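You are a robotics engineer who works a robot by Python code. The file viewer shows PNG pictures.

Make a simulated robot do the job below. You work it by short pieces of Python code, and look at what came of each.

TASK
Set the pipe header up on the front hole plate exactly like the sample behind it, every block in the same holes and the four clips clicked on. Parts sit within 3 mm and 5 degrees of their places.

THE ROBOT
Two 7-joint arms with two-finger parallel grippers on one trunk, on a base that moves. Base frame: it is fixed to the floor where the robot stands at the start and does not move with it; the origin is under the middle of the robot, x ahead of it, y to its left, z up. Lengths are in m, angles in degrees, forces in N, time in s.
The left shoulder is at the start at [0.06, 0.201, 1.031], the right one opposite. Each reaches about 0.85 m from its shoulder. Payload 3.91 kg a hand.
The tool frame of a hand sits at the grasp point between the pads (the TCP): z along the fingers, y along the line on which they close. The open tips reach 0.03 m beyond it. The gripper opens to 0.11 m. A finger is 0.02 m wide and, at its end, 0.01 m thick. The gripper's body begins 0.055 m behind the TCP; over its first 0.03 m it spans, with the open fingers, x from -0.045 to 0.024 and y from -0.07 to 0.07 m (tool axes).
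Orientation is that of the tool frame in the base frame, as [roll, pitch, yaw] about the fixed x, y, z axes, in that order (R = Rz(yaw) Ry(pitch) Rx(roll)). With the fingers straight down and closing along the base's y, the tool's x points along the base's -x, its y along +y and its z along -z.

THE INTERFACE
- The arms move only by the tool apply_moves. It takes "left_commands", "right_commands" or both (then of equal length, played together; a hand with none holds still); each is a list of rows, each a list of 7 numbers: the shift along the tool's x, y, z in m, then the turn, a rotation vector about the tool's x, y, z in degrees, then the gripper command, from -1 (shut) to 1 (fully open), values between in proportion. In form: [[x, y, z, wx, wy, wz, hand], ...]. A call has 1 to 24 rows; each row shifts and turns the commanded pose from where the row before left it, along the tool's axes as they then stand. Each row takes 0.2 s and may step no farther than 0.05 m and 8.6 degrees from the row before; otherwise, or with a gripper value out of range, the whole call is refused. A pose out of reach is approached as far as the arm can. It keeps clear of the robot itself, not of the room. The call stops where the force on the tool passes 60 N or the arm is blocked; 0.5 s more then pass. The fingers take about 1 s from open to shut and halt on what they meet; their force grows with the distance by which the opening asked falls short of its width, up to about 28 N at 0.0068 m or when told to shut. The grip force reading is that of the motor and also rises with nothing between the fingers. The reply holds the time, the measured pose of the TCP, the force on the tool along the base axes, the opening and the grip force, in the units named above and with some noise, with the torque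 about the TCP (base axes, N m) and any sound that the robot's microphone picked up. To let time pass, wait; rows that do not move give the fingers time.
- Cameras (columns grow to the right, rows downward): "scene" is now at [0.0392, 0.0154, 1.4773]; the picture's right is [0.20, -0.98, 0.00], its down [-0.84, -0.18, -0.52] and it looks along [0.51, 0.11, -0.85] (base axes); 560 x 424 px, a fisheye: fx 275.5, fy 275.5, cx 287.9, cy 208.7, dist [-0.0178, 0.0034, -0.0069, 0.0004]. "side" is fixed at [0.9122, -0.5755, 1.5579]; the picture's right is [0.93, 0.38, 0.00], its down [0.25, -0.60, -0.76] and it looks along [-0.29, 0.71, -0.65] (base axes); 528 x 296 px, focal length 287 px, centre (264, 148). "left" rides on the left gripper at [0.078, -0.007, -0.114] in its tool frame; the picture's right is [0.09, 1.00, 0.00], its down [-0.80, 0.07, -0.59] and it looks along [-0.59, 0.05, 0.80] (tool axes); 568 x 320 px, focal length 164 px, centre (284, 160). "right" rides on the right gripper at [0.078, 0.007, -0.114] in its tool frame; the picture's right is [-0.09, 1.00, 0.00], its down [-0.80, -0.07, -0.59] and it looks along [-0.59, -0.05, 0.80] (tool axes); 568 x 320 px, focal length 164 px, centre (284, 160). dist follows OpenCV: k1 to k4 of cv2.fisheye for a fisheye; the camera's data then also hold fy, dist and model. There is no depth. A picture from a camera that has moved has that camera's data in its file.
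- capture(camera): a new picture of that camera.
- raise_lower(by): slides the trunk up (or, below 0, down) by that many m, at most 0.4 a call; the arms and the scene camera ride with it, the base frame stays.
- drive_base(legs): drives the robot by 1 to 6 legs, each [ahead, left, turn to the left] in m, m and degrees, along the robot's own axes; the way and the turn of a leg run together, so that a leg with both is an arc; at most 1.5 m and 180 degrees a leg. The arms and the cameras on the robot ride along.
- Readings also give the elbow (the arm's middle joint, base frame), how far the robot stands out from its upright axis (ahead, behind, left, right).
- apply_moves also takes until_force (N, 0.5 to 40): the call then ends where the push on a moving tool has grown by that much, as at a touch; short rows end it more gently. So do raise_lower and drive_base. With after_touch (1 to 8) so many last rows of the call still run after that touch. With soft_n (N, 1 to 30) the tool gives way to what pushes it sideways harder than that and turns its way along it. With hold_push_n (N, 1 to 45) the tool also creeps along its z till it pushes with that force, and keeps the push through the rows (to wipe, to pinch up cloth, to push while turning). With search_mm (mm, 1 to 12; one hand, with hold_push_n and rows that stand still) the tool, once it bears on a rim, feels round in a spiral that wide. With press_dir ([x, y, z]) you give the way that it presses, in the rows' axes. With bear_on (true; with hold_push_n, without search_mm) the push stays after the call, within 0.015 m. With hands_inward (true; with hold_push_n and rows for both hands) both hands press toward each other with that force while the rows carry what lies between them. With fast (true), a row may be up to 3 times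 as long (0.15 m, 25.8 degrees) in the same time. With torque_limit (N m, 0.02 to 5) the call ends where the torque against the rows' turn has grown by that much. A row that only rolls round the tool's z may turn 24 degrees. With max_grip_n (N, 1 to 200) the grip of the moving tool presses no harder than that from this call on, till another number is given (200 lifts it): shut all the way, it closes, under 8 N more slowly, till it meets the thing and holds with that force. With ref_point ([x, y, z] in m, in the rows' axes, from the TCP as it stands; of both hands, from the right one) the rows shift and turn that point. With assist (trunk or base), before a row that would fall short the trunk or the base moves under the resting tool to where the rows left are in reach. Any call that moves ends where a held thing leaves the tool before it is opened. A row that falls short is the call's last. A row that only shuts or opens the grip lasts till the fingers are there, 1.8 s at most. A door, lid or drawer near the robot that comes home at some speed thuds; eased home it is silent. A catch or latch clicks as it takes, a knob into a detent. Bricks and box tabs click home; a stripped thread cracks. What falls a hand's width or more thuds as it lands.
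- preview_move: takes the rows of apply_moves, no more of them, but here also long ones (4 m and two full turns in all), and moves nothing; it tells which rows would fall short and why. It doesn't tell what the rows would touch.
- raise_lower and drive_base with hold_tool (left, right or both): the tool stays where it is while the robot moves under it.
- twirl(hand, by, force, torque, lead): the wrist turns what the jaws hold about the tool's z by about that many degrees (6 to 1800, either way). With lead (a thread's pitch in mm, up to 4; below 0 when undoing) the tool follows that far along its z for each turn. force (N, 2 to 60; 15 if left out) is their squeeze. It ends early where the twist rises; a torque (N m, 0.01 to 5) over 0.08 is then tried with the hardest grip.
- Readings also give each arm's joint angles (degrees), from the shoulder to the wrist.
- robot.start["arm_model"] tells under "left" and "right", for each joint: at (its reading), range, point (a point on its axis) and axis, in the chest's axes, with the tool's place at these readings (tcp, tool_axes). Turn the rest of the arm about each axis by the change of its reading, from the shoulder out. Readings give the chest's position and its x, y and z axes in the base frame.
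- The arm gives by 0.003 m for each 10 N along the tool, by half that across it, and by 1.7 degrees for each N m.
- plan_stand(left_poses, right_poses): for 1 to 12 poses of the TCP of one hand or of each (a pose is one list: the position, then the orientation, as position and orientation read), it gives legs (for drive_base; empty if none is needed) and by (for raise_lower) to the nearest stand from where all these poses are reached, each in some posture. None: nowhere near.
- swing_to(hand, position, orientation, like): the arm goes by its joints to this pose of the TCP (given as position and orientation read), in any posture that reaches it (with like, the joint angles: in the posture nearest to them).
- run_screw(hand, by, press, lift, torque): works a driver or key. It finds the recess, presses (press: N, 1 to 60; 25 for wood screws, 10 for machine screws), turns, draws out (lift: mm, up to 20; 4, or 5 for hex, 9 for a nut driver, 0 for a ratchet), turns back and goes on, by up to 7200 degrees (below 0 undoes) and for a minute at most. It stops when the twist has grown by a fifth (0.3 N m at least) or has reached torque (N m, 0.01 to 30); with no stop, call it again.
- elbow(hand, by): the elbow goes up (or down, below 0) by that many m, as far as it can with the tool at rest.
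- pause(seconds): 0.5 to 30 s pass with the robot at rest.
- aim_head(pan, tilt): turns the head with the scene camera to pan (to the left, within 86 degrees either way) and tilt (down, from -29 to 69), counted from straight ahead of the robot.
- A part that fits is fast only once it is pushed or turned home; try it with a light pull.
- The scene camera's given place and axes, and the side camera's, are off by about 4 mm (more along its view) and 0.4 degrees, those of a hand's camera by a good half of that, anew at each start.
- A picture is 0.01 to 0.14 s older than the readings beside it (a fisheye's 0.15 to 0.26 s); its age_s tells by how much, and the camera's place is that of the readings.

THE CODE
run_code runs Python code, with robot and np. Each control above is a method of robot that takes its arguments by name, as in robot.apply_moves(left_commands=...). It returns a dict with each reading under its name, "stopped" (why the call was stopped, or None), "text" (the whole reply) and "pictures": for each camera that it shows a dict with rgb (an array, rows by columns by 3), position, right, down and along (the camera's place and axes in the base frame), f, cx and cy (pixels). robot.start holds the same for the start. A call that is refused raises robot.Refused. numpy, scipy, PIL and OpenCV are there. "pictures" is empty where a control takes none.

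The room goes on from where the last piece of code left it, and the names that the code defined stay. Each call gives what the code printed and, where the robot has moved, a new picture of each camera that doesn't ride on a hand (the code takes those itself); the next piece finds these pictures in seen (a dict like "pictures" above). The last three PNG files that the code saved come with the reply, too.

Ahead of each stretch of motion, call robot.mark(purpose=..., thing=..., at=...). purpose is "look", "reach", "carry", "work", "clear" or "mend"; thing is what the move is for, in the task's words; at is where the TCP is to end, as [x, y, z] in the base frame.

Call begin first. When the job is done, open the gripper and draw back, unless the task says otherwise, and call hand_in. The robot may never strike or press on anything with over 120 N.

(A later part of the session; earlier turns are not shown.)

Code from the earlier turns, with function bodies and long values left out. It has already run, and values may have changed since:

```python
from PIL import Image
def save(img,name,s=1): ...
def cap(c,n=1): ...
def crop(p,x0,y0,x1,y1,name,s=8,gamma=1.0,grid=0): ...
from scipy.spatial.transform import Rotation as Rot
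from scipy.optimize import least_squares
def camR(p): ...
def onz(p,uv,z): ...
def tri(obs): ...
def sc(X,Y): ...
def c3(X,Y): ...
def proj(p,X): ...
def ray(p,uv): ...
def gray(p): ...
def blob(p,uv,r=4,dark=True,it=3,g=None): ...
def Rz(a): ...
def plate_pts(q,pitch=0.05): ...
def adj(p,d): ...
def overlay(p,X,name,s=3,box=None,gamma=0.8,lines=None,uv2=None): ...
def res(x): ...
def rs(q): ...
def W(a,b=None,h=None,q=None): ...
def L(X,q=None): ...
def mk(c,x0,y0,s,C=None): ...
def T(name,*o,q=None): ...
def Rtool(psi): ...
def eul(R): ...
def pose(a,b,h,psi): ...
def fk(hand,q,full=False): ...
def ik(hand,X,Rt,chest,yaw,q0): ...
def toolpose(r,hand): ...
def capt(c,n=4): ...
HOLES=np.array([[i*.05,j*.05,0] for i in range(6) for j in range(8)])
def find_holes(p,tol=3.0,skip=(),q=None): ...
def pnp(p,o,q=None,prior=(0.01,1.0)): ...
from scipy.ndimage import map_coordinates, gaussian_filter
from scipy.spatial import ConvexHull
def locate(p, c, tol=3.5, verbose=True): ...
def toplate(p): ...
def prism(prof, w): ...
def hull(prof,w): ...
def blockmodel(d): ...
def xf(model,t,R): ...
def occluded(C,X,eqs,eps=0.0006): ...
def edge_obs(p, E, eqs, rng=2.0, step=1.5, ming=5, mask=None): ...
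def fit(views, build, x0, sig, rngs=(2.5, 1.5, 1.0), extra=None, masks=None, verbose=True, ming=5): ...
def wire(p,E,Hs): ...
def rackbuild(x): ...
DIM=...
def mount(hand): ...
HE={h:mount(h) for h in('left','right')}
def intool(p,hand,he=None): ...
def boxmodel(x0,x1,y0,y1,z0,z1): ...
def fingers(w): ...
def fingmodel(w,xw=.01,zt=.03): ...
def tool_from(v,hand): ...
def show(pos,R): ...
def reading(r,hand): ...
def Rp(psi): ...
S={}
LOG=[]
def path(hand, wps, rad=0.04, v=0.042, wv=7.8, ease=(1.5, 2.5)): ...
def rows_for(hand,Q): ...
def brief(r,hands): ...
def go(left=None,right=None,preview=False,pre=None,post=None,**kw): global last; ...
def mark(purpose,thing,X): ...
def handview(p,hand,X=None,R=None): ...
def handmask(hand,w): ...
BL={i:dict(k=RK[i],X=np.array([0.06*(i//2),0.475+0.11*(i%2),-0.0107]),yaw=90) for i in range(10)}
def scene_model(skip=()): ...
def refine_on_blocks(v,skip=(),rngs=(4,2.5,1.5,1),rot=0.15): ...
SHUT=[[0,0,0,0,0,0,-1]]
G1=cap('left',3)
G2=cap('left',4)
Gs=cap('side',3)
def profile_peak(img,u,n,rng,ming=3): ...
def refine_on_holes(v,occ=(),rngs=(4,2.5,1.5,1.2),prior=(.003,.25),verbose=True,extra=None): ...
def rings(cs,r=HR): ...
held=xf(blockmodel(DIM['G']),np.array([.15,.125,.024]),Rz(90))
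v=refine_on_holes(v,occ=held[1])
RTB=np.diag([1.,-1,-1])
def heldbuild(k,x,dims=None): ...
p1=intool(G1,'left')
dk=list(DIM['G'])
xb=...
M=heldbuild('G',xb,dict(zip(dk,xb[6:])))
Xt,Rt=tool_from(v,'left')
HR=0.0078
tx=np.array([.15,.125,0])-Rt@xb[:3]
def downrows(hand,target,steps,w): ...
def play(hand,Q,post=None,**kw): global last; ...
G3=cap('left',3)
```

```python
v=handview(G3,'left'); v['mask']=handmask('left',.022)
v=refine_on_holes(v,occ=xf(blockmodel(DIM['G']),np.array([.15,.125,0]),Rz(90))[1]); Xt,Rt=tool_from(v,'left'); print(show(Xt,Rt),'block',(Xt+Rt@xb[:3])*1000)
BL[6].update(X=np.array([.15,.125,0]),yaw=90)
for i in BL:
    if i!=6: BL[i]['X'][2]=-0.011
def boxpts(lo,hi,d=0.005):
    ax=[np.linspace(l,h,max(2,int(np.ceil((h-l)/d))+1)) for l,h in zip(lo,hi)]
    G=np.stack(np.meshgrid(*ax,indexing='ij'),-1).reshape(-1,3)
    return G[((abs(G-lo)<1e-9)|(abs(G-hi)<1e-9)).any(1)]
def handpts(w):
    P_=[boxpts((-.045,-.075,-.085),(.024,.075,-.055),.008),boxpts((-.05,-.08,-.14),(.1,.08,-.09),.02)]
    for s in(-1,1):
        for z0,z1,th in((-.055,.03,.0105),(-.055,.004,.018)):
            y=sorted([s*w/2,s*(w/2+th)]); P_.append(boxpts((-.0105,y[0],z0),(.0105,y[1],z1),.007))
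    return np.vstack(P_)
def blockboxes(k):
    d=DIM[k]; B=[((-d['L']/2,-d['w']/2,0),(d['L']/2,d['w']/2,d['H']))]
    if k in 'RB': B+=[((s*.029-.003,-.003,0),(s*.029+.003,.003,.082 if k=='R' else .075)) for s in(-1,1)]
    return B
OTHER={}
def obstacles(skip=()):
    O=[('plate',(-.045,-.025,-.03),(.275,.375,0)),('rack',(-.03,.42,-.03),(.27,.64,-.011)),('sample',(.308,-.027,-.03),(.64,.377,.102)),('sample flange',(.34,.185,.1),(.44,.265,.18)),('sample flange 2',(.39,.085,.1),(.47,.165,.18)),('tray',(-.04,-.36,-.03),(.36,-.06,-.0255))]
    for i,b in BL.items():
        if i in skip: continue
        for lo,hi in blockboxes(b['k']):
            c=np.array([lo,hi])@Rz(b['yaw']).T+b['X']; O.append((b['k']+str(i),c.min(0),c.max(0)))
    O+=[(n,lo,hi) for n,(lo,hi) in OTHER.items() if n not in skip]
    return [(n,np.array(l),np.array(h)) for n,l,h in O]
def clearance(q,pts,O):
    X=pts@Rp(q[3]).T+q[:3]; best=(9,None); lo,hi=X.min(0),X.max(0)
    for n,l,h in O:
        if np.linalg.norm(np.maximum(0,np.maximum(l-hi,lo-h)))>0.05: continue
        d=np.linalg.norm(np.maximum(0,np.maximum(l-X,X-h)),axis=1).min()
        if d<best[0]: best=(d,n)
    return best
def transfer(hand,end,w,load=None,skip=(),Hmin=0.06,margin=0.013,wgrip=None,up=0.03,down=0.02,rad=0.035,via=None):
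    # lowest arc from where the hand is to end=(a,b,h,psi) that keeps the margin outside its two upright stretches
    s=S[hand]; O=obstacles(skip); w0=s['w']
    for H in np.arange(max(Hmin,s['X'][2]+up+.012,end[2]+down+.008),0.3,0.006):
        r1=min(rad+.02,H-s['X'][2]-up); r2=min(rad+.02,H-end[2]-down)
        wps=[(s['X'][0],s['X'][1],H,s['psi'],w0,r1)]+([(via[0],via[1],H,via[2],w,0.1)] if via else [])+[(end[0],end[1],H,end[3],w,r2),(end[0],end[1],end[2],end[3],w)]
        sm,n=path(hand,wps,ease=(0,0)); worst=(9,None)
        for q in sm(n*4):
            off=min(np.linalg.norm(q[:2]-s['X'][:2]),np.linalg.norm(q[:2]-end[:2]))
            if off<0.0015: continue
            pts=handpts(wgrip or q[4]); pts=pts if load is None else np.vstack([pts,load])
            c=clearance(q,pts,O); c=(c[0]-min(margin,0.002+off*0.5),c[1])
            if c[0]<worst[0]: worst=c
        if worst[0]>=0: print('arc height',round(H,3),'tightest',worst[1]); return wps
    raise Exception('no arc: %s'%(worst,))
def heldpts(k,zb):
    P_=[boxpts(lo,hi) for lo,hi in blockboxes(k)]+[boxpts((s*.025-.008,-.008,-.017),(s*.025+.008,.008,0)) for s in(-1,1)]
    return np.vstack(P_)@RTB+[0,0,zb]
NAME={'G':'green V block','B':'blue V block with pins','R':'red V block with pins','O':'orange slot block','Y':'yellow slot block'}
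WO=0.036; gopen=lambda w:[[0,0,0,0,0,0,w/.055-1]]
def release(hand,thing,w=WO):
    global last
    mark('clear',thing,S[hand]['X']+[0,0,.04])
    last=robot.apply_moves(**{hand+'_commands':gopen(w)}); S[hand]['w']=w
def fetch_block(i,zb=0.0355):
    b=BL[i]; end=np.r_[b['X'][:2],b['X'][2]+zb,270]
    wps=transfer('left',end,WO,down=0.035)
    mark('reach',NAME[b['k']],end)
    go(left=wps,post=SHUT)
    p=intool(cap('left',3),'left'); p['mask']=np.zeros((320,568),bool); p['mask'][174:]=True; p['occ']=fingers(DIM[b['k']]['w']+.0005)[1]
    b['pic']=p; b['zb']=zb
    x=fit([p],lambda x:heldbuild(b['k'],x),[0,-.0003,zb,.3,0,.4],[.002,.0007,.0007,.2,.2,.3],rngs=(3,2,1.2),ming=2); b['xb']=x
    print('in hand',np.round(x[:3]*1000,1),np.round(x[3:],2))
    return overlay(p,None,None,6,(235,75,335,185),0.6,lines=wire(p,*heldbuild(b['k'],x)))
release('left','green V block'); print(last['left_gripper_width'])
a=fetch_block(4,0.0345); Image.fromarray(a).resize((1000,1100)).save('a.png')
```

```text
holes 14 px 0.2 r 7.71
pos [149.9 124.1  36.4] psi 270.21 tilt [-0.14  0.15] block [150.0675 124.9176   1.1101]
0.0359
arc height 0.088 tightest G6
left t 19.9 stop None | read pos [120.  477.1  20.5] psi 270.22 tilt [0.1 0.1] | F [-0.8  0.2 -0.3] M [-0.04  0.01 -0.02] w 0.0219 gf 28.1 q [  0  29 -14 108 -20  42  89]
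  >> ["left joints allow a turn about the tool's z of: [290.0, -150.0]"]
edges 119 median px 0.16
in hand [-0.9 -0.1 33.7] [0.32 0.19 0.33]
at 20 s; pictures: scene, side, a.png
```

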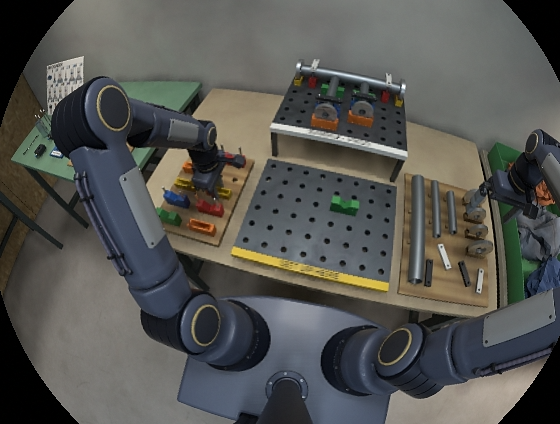

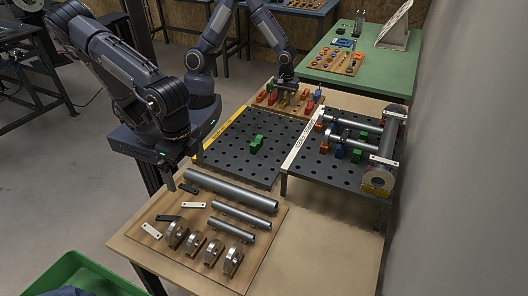

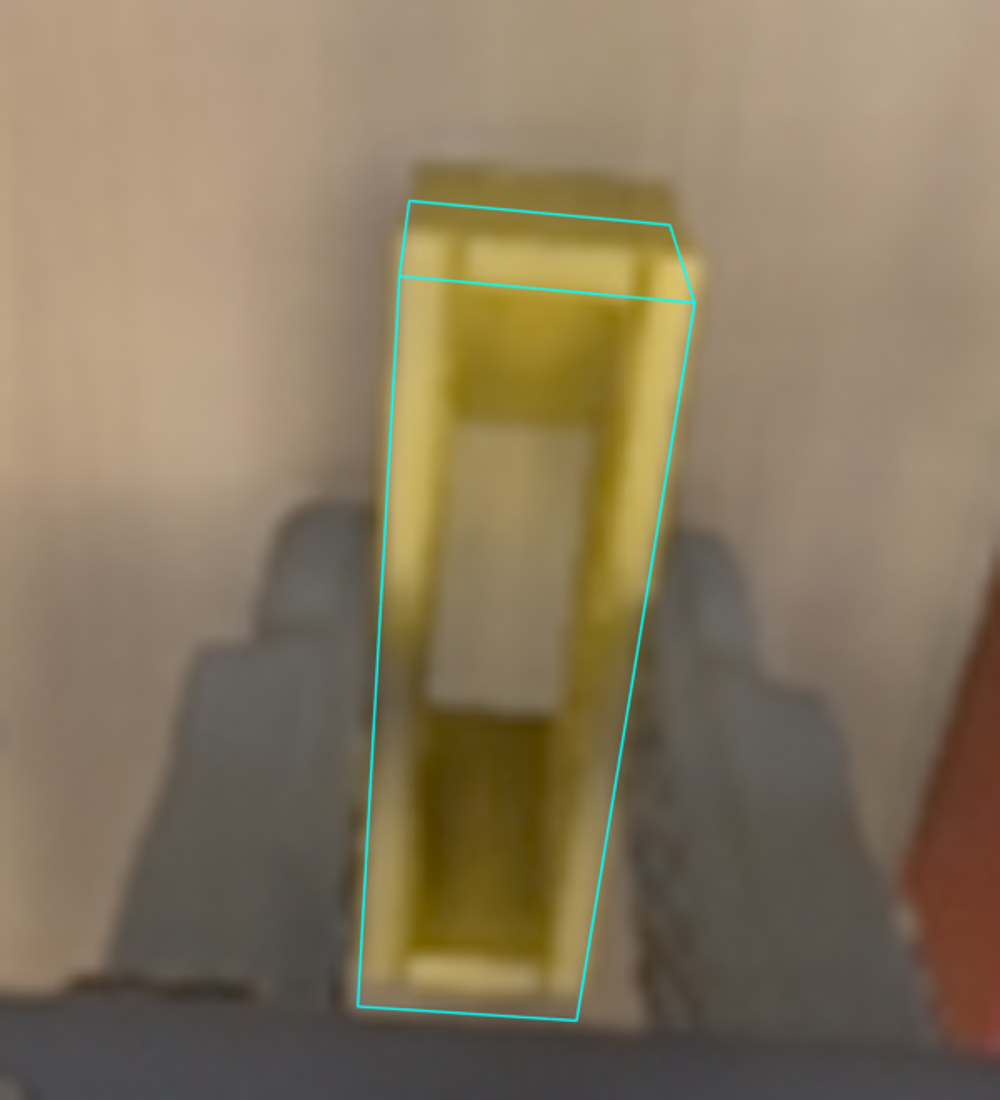

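```python
def score(p,M):
    E,Hs=M; eqs=[ConvexHull(h).equations for h in Hs+p.get('occ',[])]
    o=edge_obs(p,E,eqs,0.8,mask=p.get('mask'),ming=2); return sum(min(z[4],25) for z in o)
def inhand(b,zb,p=None):
    p=p or b['pic']; best=None
    for x0 in(-.003,-.0015,0,.0015,.003,.0045):
        x=fit([p],lambda x:heldbuild(b['k'],x),[x0,-.0002,zb,.3,0,.35],[.002,.0005,.0006,.15,.15,.2],rngs=(2,1.2),ming=2,verbose=False)
        sc_=score(p,heldbuild(b['k'],x))
        if best is None or sc_>best[0]: best=(sc_,x)
    x=b['xb']=best[1]; print('in hand',np.round(x[:3]*1000,1),np.round(x[3:],2))
    return overlay(p,None,None,8,(235,75,335,185),0.6,lines=wire(p,*heldbuild(b['k'],x)))
b=BL[4]; p=b['pic']; dk=list(DIM['Y'])
x=fit([p],lambda x:heldbuild('Y',x,dict(zip(dk,x[6:]))),[0.002,0,.0345,.3,0,.35]+[DIM['Y'][k] for k in dk],[.002,.001,.0005,.2,.2,.2,.002,.0002,.002],rngs=(2,1.5,1),ming=2)
print(x[:3]*1000,x[3:6],x[6:]*1000)
DIM['Y']=dict(L=x[6],w=.022,H=x[8])
a=inhand(b,.0345); Image.fromarray(a).save('a.png')
```

```text
edges 147 median px 0.15
[ 2.6842 -0.0659 34.6365] [ 0.3149 -0.0759  0.2743] [73.4203 22.3695 21.8484]
in hand [ 3.  -0.1 33.9] [0.28 0.07 0.26]
at 20 s; pictures: a.png
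```

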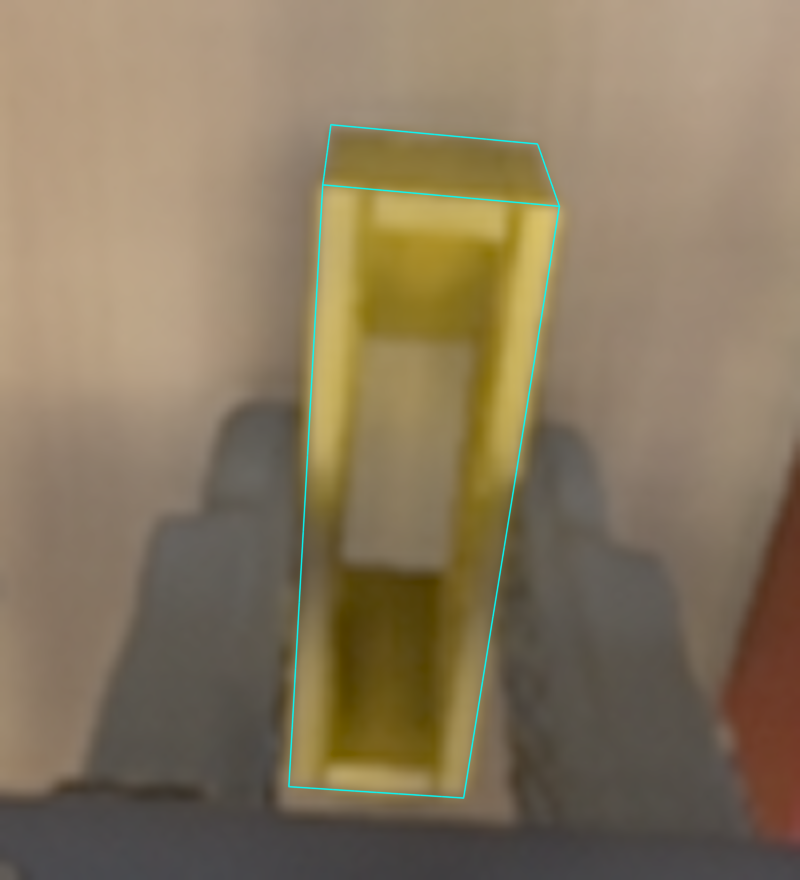

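```python
for i in BL:
    if i!=6: BL[i]['X'][1]-=0.002
def carry_block(i,a,b_,psi,via=None):
    b=BL[i]; k=b['k']; xb=b['xb'].copy(); xb[2]=(xb[2]+b['zb'])/2; b['xb']=xb
    tx=np.array([a,b_,0])-Rp(psi)@xb[:3]; b['tgt']=(a,b_,psi)
    wps=transfer('left',np.r_[tx[:2],tx[2]+.024,psi],0,load=heldpts(k,xb[2]),skip=(i,),wgrip=.022,up=0.026,down=0.008,via=via)
    mark('carry',NAME[k],tx)
    go(left=wps)
    return aim_block(i)
def aim_block(i):
    b=BL[i]; k=b['k']; xb=b['xb']; a,b_,psi=b['tgt']
    p=cap('left',3); v=handview(p,'left'); v['mask']=handmask('left',.022)
    M=xf(heldbuild(k,xb),S['left']['X'],S['left']['R'])
    v=refine_on_holes(v,occ=M[1]+scene_model((i,))[1]); Xt,Rt=tool_from(v,'left')
    print('seen',show(Xt,Rt),'minus reckoned',np.round((Xt-S['left']['X'])*1000,1),'block off',np.round((Xt+Rt@xb[:3]-[a,b_,0])*1000,1))
    b['seen']=(Xt,Rt); M=xf(heldbuild(k,xb),Xt,Rt)
    return overlay(v,None,None,3,(100,0,520,200),0.6,lines=wire(v,*M)+rings(HOLES[np.linalg.norm(HOLES[:,:2]-[a,b_],axis=1)<.15]))
def seat_block(i):
    b=BL[i]; a,b_,psi=b['tgt']; Xt,Rt=b['seen']; xb=b['xb']
    S['left']['X']=Xt.copy(); tx=np.array([a,b_,0])-Rt@xb[:3]
    r=play('left',downrows('left',tx,tx[2]+np.array([.020,.016,.011,.006,.002,0,-.0015]),0),until_force=12)
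    ok=r['stopped'] is None
    if ok: b.update(X=np.array([a,b_,0.]),yaw=psi%180)
    return ok
a=carry_block(4,.225,0,180,via=(.17,.2,215)); Image.fromarray(a).save('a.png')
```

```text
arc height 0.11 tightest G6
left t 23.8 stop None | read pos [228.1   2.7  54.6] psi 179.92 tilt [-0.1 -0.1] | F [ 0.1 -0.7 -0.9] M [ 0.   -0.04  0.01] w 0.0219 gf 27.7 q [-35  74  14  47 -29  76  49]
  >> ["left joints allow a turn about the tool's z of: [230.0, -140.0]"]
holes 13 px 0.15 r 7.47
seen pos [226.2   2.6  58.6] psi 179.86 tilt [ 0.12 -0.06] minus reckoned [-1.7  2.5  0.4] block off [-1.7  2.5 24.4]
at 24 s; pictures: scene, side, a.png
```

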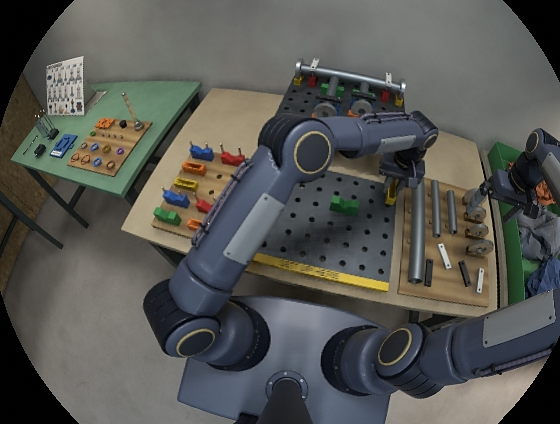

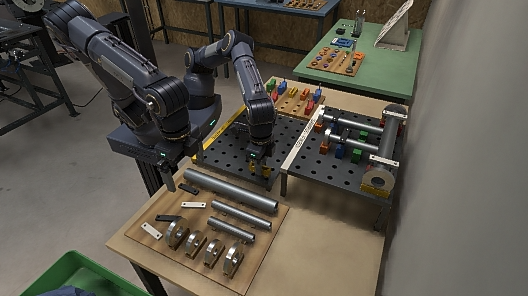

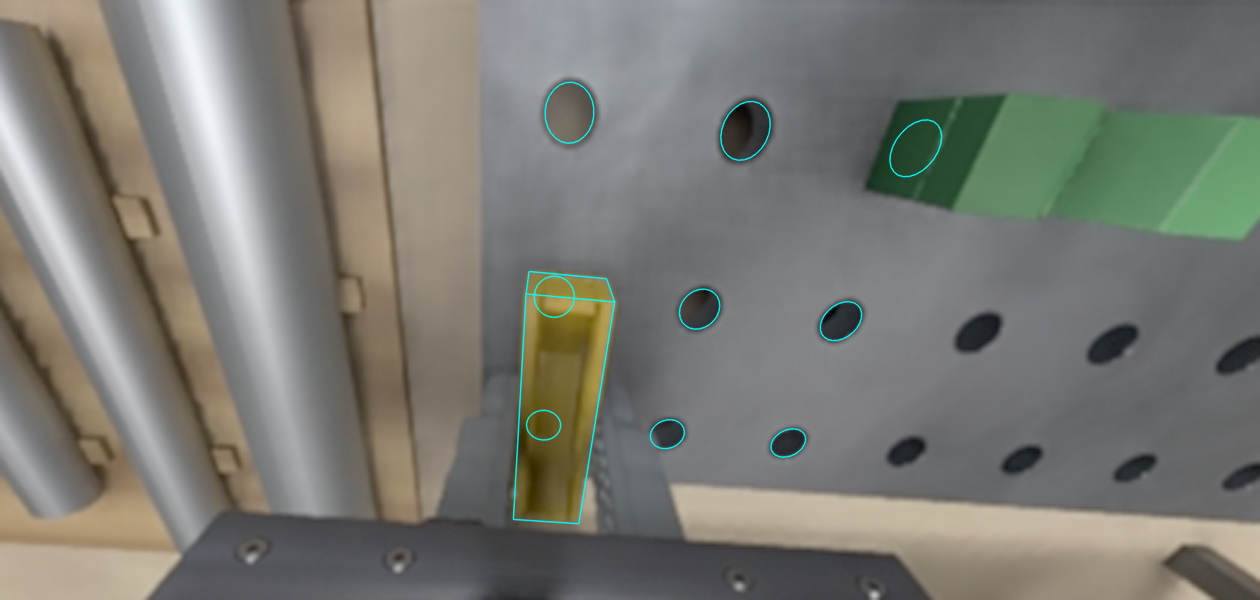

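```python
ok=seat_block(4)
if ok:
    e=np.array([.0017,0,0]); HE['left']=(HE['left'][0]+e,HE['left'][1]); S['left']['X']=S['left']['X']-S['left']['R']@e
    def fingers(w,dx=0.0):
        E=[];Hs=[]
        for s in(-1,1):
            y=sorted([s*w/2,s*(w/2+.01)]); e,h=boxmodel(-.011,.012,y[0],y[1],-0.05,0.03); E+=e;Hs+=h
        return E,Hs
    def fetch_block(i,zb=0.0355,via=None):
        b=BL[i]; end=np.r_[b['X'][0],b['X'][1]+.001,b['X'][2]+zb,270]
        wps=transfer('left',end,WO,down=0.035,via=via)
        mark('reach',NAME[b['k']],end)
        go(left=wps,post=SHUT)
        p=intool(cap('left',3),'left'); p['mask']=np.zeros((320,568),bool); p['mask'][174:]=True; p['occ']=fingers(DIM[b['k']]['w']+.0005)[1]
        b['pic']=p; b['zb']=zb
        return inhand(b,zb)
    release('left',NAME['Y'])
    a=fetch_block(8,via=(.18,.2,215)); Image.fromarray(a).save('a.png')
```

```text
left t 25.3 stop None | read pos [230.   -0.4  33.4] psi 179.82 tilt [-0.  -0.2] | F [-3.8 -0.7  6.6] M [ 0.11 -0.   -0.06] w 0.0219 gf 28.0 q [-35  76  14  47 -30  74  49]
  >> ["left joints allow a turn about the tool's z of: [230.0, -140.0]"]
arc height 0.117 tightest R8
left t 31.8 stop None | read pos [240.5 474.8  19.2] psi 269.92 tilt [-0.1  0. ] | F [ 0.6  1.2 -0.1] M [0.04 0.01 0.  ] w 0.0218 gf 27.5 q [  2  44 -10  80 -16  55  87]
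  >> ["left joints allow a turn about the tool's z of: [280.0, -130.0]"]
in hand [ 0.8 -0.3 35.9] [0.38 0.05 0.31]
at 32 s; pictures: scene, side, a.png
```

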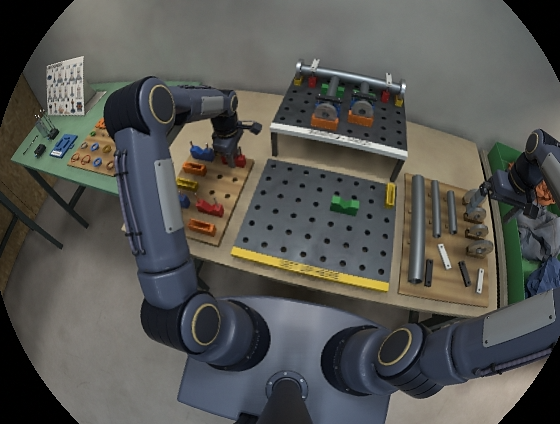

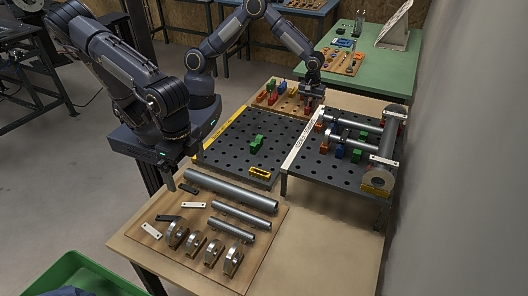

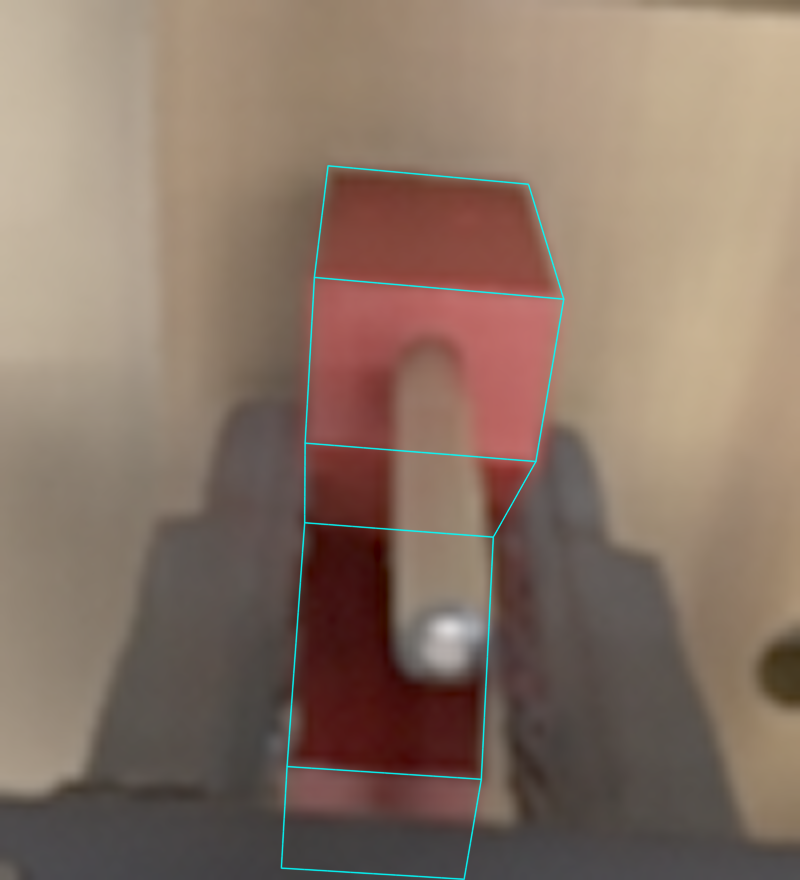

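```python
def place_block(i,a,b_,psi,via=None):
    img=carry_block(i,a,b_,psi,via); b=BL[i]; Xt,Rt=b['seen']
    if np.linalg.norm((Xt-S['left']['X'])[:2])>0.004: print('large offset: look first'); return False,img
    return seat_block(i),img
ok,a=place_block(8,.225,.05,180,via=(.19,.22,210)); Image.fromarray(a).save('a.png')
if ok:
    DIM['O']=dict(L=.0735,w=.022,H=.029)
    release('left',NAME['R'])
    a=fetch_block(7,via=(.18,.25,220)); Image.fromarray(a).save('b.png')
```

```text
arc height 0.106 tightest G6
left t 35.8 stop None | read pos [226.4  50.1  56.5] psi 180.02 tilt [ 0.1 -0.1] | F [ 0.1  1.1 -1.9] M [ 0.01 -0.03 -0.01] w 0.0218 gf 27.6 q [-31  67  12  58 -29  71  48]
  >> ["left joints allow a turn about the tool's z of: [230.0, -160.0]"]
holes 13 px 0.16 r 7.51
seen pos [226.4  50.5  59.6] psi 180.02 tilt [ 0.25 -0.04] minus reckoned [ 0.6  0.2 -0. ] block off [ 0.8  0.2 24. ]
left t 37.4 stop None | read pos [224.8  49.7  32. ] psi 179.92 tilt [ 0.3 -0.2] | F [0.4 0.3 2.2] M [ 0.04  0.07 -0.06] w 0.0218 gf 27.9 q [-31  68  12  60 -29  68  48]
  >> ["left joints allow a turn about the tool's z of: [230.0, -160.0]"]
arc height 0.124 tightest R8
left t 44.2 stop None | read pos [178.9 584.2  21.6] psi 269.92 tilt [ 0.1 -0.1] | F [-1.   1.8  2.6] M [-0.02  0.06 -0.05] w 0.0222 gf 28.4 q [ 12  37 -14  85 -13  52  71]
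  >> ["left joints allow a turn about the tool's z of: [270.0, -150.0]"]
in hand [ 1.1 -0.3 34.4] [ 0.32 -0.13  0.19]
at 44 s; pictures: scene, side, a.png, b.png
```

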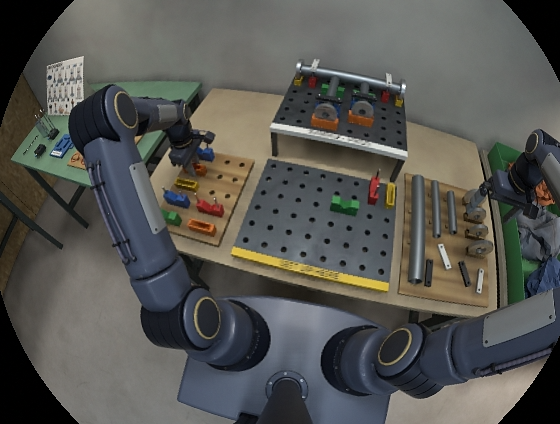

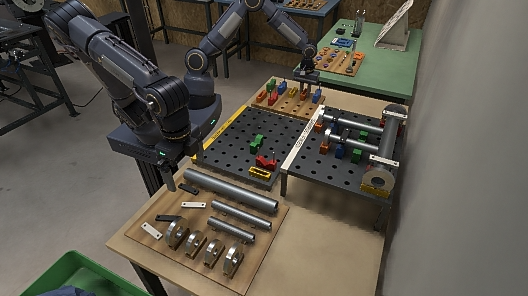

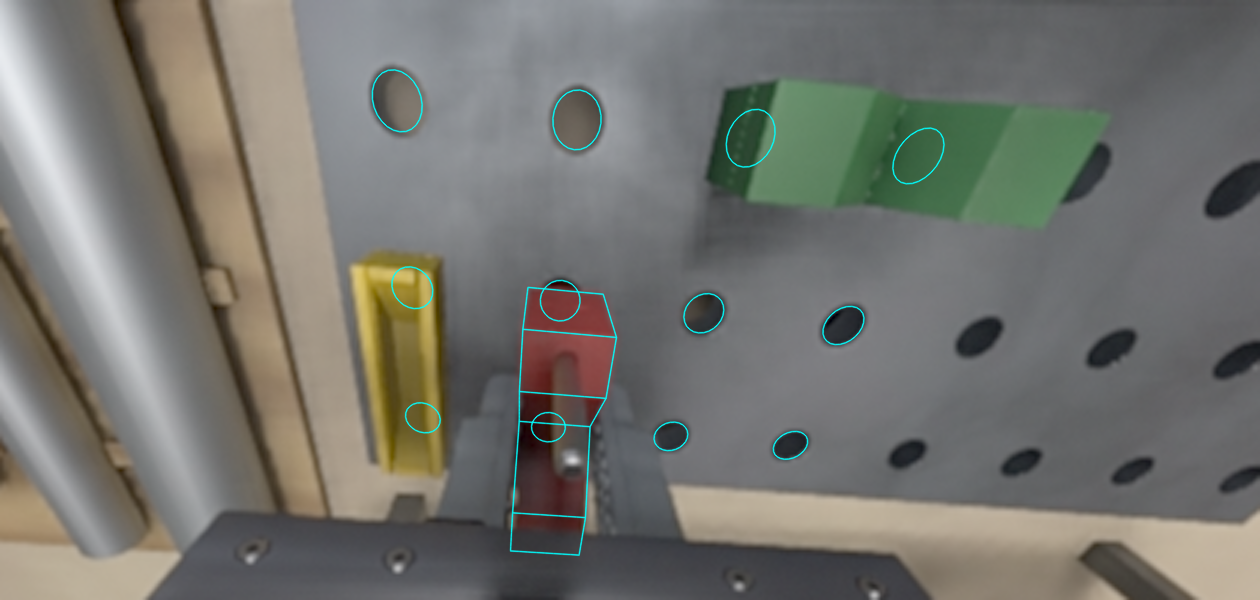

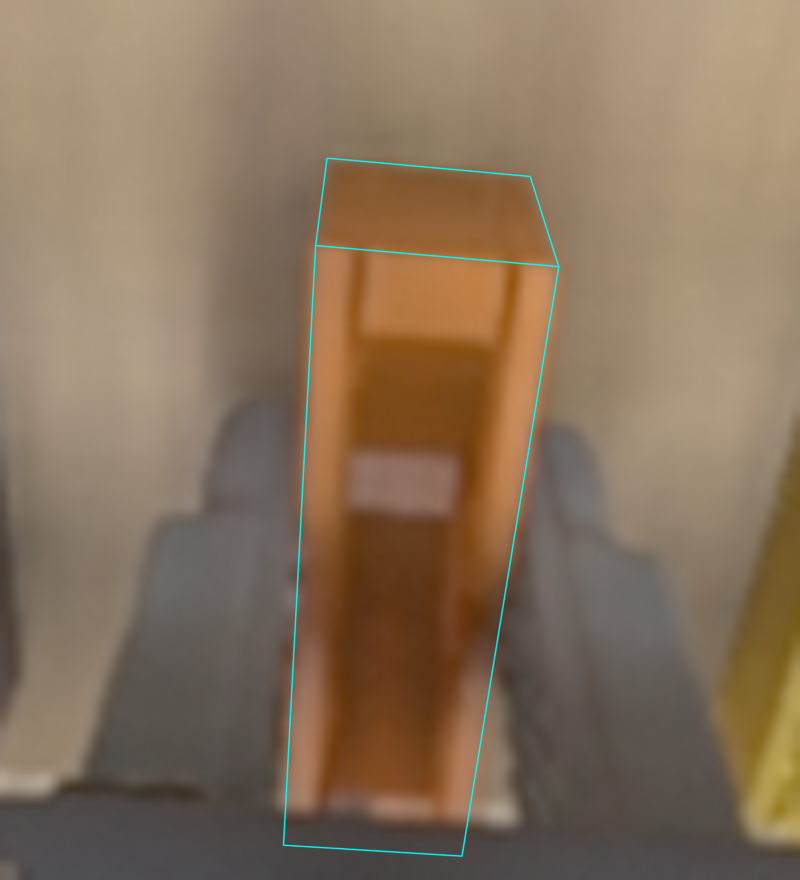

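```python
ok,a=place_block(7,.05,.125,270); ims=[a]
if ok:
    release('left',NAME['O'])
    a=fetch_block(9); Image.fromarray(a).save('b.png')
    ok,a=place_block(9,.10,.125,270); ims.append(a)
Image.fromarray(np.vstack(ims)).save('a.png'); print(ok)
```

```text
arc height 0.075 tightest plate
left t 48.0 stop None | read pos [ 49.8 125.9  55.2] psi 269.92 tilt [ 0.1 -0. ] | F [ 0.2 -0.3 -1.6] M [ 0.01  0.02 -0.01] w 0.0222 gf 28.1 q [-48  41  -6 108 -15  46 142]
  >> ["left joints allow a turn about the tool's z of: [350.0, -90.0]"]
holes 10 px 0.19 r 7.69
seen pos [ 49.2 126.   59.5] psi 269.92 tilt [0.04 0.11] minus reckoned [-0.5 -0.1  0.6] block off [-0.5  0.  24.6]
left t 50.2 stop stopped in row 7 (left hand): the force on the tool changed by as much as was asked; the commanded pose now lies on the row's line, as far along as the tool got | read pos [ 51.4 124.5  33.5] psi 270.02 tilt [ 0.  -0.2] | F [-0.3 -2.2  0.2] M [-0.01  0.02 -0.02] w 0.0222 gf 27.8 q [-46  44  -5 108 -17  43 143]
  >> ["left joints allow a turn about the tool's z of: [350.0, -90.0]", "stopped in row 7 (left hand): the force on the tool changed by as much as was asked; the commanded pose now lies on the row's line, as far along as the tool got"]
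False
at 50 s; pictures: scene, side, a.png
```

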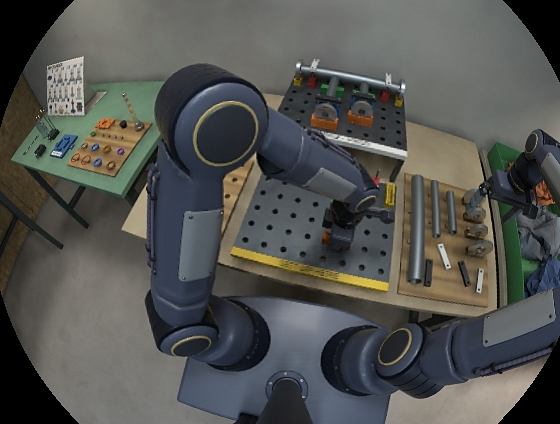

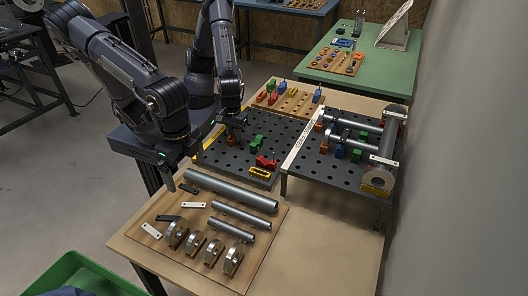

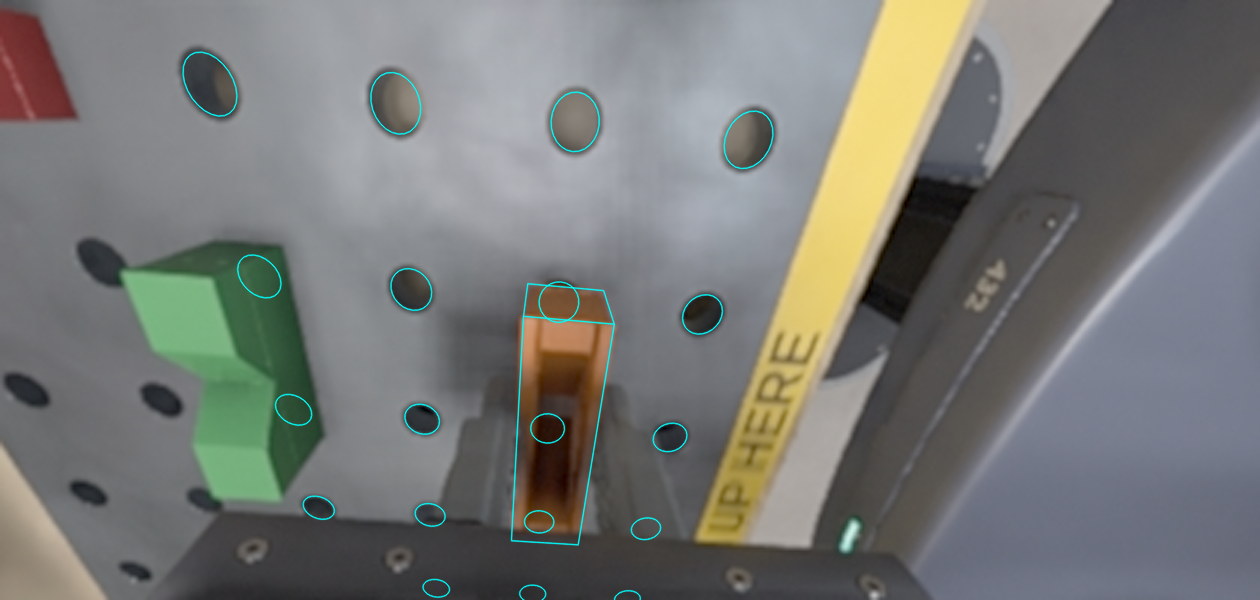

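```python
def locate_hand(hand,occ=(),w=None,n=3,X=None,**kw):
    p=cap(hand,n); v=handview(p,hand,X); v['mask']=handmask(hand,w or S[hand]['w'])
    v=refine_on_holes(v,occ=list(occ)+scene_model()[1],**kw)
    if v is None: return None
    Xt,Rt=tool_from(v,hand); print('seen',show(Xt,Rt),'minus reckoned',np.round((Xt-S[hand]['X'])*1000,1)); return v,Xt,Rt
BL[7].update(X=np.array([.05,.125,0.]),yaw=90)
v,Xt,Rt=locate_hand('left',w=.022)
vs=locate(cap('side',4),'side'); vc=locate(cap('scene',4),'scene')
v['occ']=xf(fingers(.0225),Xt,Rt)[1]
a=overlay(v,None,None,6,(220,70,350,185),0.6,lines=wire(v,*scene_model()))
b=overlay(vs,None,None,12,(215,120,280,178),0.7,lines=wire(vs,*scene_model()))
Image.fromarray(a).save('a.png'); Image.fromarray(b).save('b.png')
```

```text
holes 9 px 0.2 r 7.75
seen pos [ 50.5 125.5  37.8] psi 269.96 tilt [0.02 0.07] minus reckoned [ 0.8 -0.5  4.3]
side holes 21 err 0.09
scene holes 23 err 0.07
at 50 s; pictures: a.png, b.png
```

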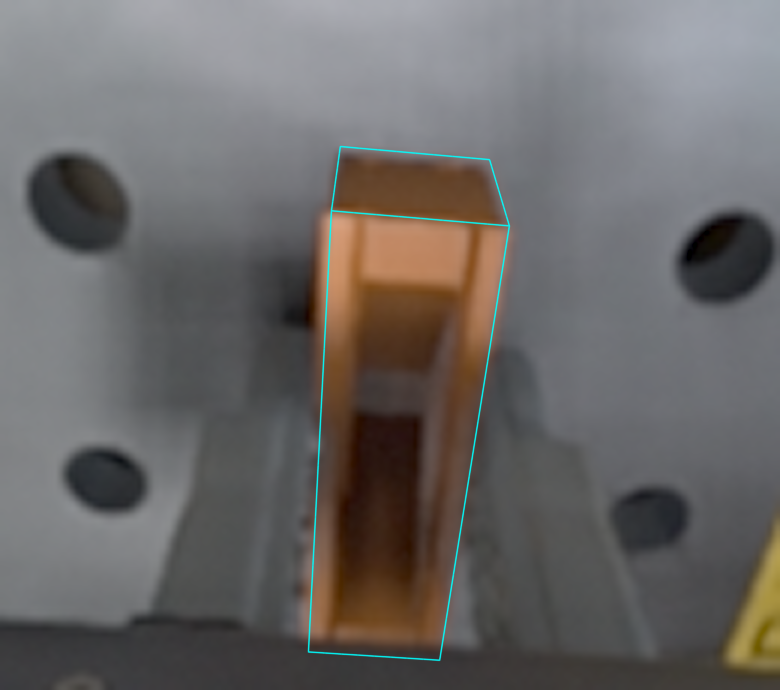

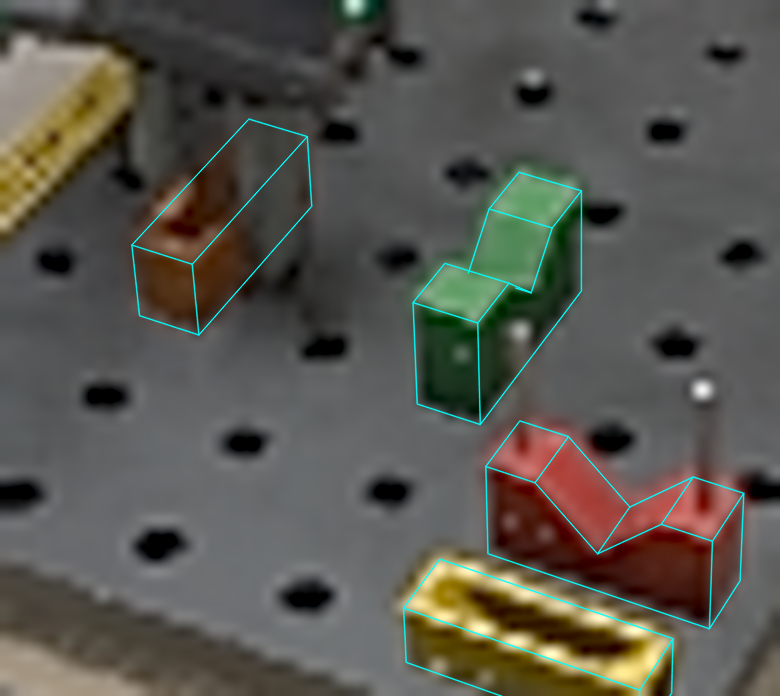

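```python
S['left']['X']=Xt.copy()
def carry_block(i,a,b_,psi,via=None):
    b=BL[i]; k=b['k']; xb=b['xb'].copy(); xb[2]+=(.0015 if k in 'OY' else .0004); xb[0]-=(.0004 if k in 'OY' else 0); b['xb']=xb
    tx=np.array([a,b_,0])-Rp(psi)@xb[:3]; b['tgt']=(a,b_,psi)
    wps=transfer('left',np.r_[tx[:2],tx[2]+.024,psi],0,load=heldpts(k,xb[2]),skip=(i,),wgrip=.022,up=0.026,down=0.008,via=via)
    mark('carry',NAME[k],tx)
    go(left=wps)
    return aim_block(i)
release('left',NAME['O'])
a=fetch_block(9); Image.fromarray(a).save('b.png')
ok,a=place_block(9,.10,.125,270); Image.fromarray(a).save('a.png'); print(ok)
```

```text
arc height 0.11 tightest B9
left t 55.5 stop None | read pos [239.5 585.5  19.6] psi 269.92 tilt [ 0. -0.] | F [ 2.9 -0.2 -0.6] M [ 0.   -0.02 -0.01] w 0.0218 gf 27.5 q [ 12  46 -13  70 -11  59  71]
  >> ["left joints allow a turn about the tool's z of: [270.0, -130.0]"]
in hand [ 1.  -0.3 35.6] [ 0.33 -0.11  0.26]
arc height 0.106 tightest G6
left t 59.1 stop None | read pos [ 98.3 126.1  55.9] psi 270.02 tilt [-0.1 -0.1] | F [-0.1  0.7 -2.6] M [0. 0. 0.] w 0.0218 gf 28.4 q [-44  45  -7  99 -14  50 136]
  >> ["left joints allow a turn about the tool's z of: [340.0, -90.0]"]
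holes 10 px 0.19 r 7.66
seen pos [ 98.2 127.3  59.3] psi 269.97 tilt [-0.11  0.2 ] minus reckoned [-1.5  1.3 -0.6] block off [-1.6  1.4 23.4]
left t 60.7 stop None | read pos [100.9 125.4  31.9] psi 270.02 tilt [ 0.  -0.1] | F [-0.   0.6  3.7] M [0.03 0.03 0.02] w 0.0218 gf 27.8 q [-43  48  -7 100 -14  46 136]
  >> ["left joints allow a turn about the tool's z of: [340.0, -90.0]"]
True
at 61 s; pictures: scene, side, b.png, a.png
```

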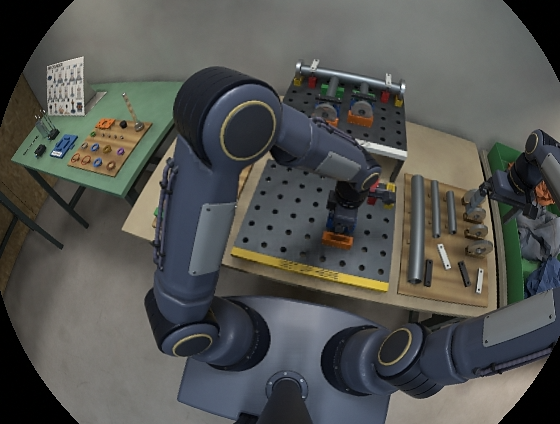

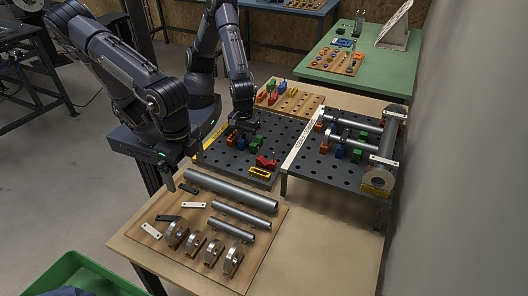

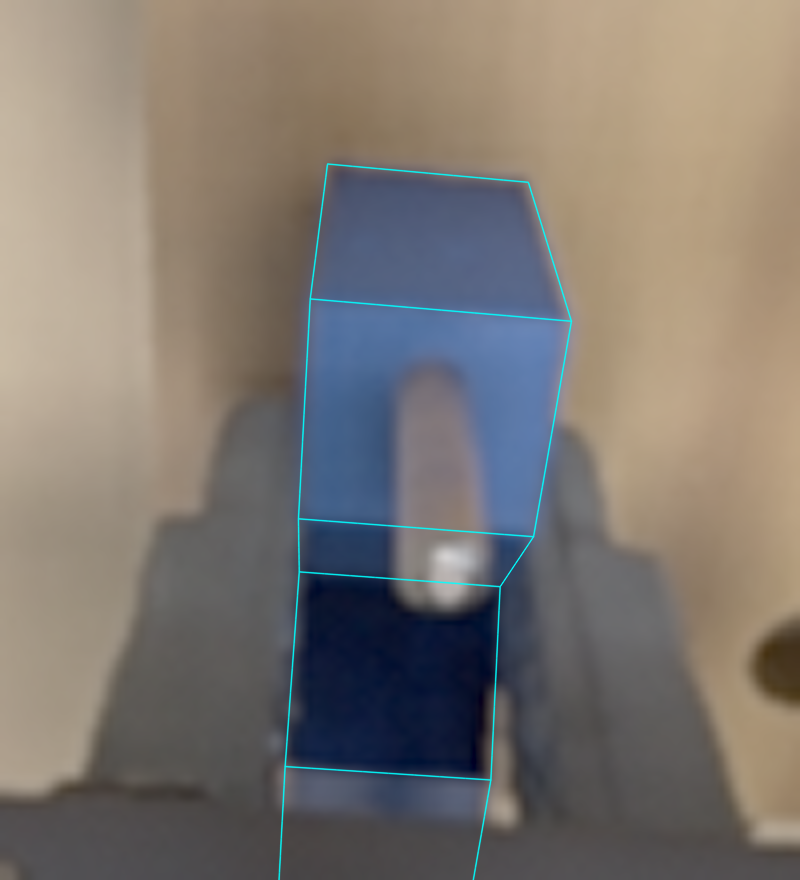

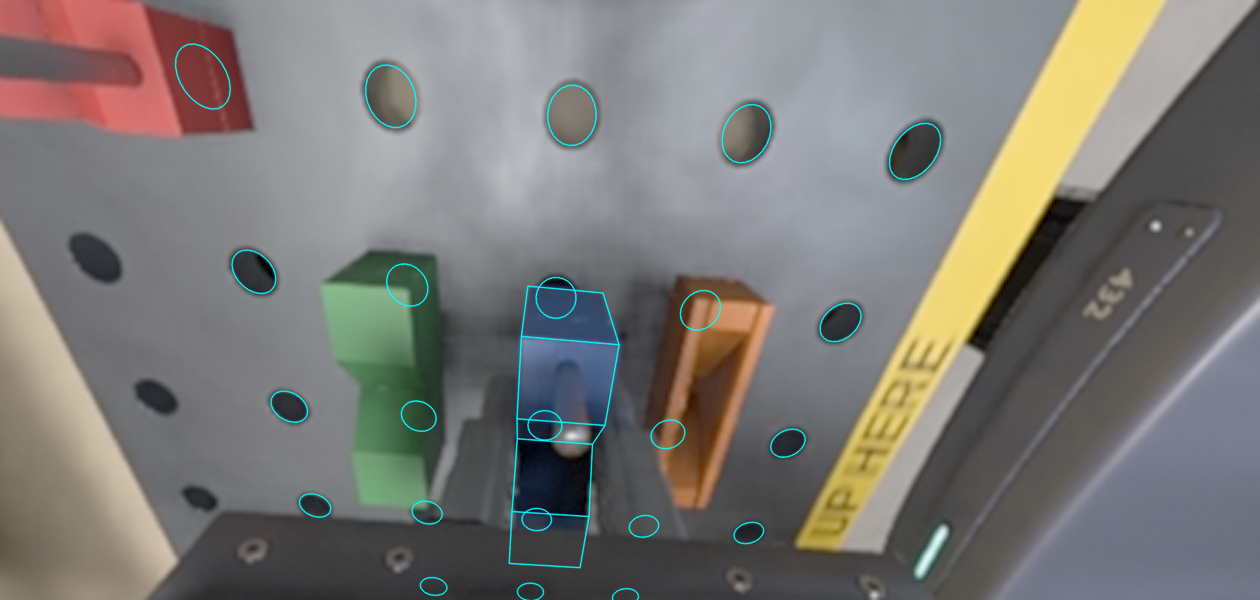

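```python
release('left',NAME['B'],0.033)
a=fetch_block(0); f=[a]
ok,a=place_block(0,0,.225,270); ims=[a]
if ok:
    release('left',NAME['O'])
    a=fetch_block(1); f.append(a)
    ok,a=place_block(1,.15,.225,270); ims.append(a)
Image.fromarray(np.vstack(ims)).save('a.png'); Image.fromarray(np.hstack(f)).save('b.png'); print(ok)
```

```text
arc height 0.124 tightest B9
left t 66.5 stop None | read pos [  2.  474.8  21.4] psi 269.82 tilt [-0.2  0.1] | F [-0.4 -0.3  2.2] M [-0.07  0.05 -0.02] w 0.0222 gf 28.1 q [-10  16 -30 130 -22  31  86]
  >> ["left joints allow a turn about the tool's z of: [280.0, -170.0]"]
in hand [ 0.8 -0.3 34.2] [ 0.28 -0.04  0.22]
arc height 0.076 tightest plate
left t 68.8 stop None | read pos [  1.4 224.1  56.5] psi 269.82 tilt [-0.2  0.1] | F [-0.3  0.4 -2. ] M [-0.    0.01 -0.01] w 0.0223 gf 28.1 q [-45  27 -11 127 -18  40 136]
  >> ["left joints allow a turn about the tool's z of: [350.0, -100.0]"]
holes 13 px 0.15 r 7.51
seen pos [  0.9 225.1  59.7] psi 269.93 tilt [-0.15  0.21] minus reckoned [ 1.2 -0.3  0. ] block off [ 1.1 -0.2 24. ]
left t 70.5 stop None | read pos [  0.4 223.9  33.9] psi 269.82 tilt [-0.1  0.1] | F [0.4 0.8 5.3] M [-0.01 -0.04 -0.03] w 0.0223 gf 28.1 q [-44  31 -12 128 -19  34 137]
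  >> ["left joints allow a turn about the tool's z of: [350.0, -110.0]"]
arc height 0.076 tightest G1
left t 75.9 stop None | read pos [ -0.  583.8  21.4] psi 269.82 tilt [-0.2  0. ] | F [0.4 0.6 1.7] M [-0.08 -0.04  0.01] w 0.0219 gf 28.3 q [  5  17 -34 118 -11  35  57]
  >> ["left joints allow a turn about the tool's z of: [250.0, -180.0]"]
in hand [-1.1 -0.3 36.5] [ 0.28 -0.03  0.52]
arc height 0.143 tightest R2
left t 79.6 stop None | read pos [149.9 222.5  56.3] psi 269.82 tilt [-0.3  0.1] | F [ 0.2 -0.2 -2.7] M [-0.03 -0.   -0.01] w 0.0219 gf 27.7 q [-34  41 -12  98 -14  50 120]
  >> ["left joints allow a turn about the tool's z of: [330.0, -110.0]"]
holes 9 px 0.16 r 7.65
seen pos [148.6 223.3  61.6] psi 269.92 tilt [-0.31  0.29] minus reckoned [-1.1 -0.6  0.8] block off [-1.3 -0.4 24.8]
left t 81.2 stop None | read pos [149.4 222.4  32.7] psi 269.82 tilt [-0.1  0.1] | F [1.  0.8 2.5] M [ 0.06 -0.06 -0.02] w 0.0219 gf 28.6 q [-33  44 -12  99 -14  46 120]
  >> ["left joints allow a turn about the tool's z of: [330.0, -110.0]"]
True
at 81 s; pictures: scene, side, a.png, b.png
```

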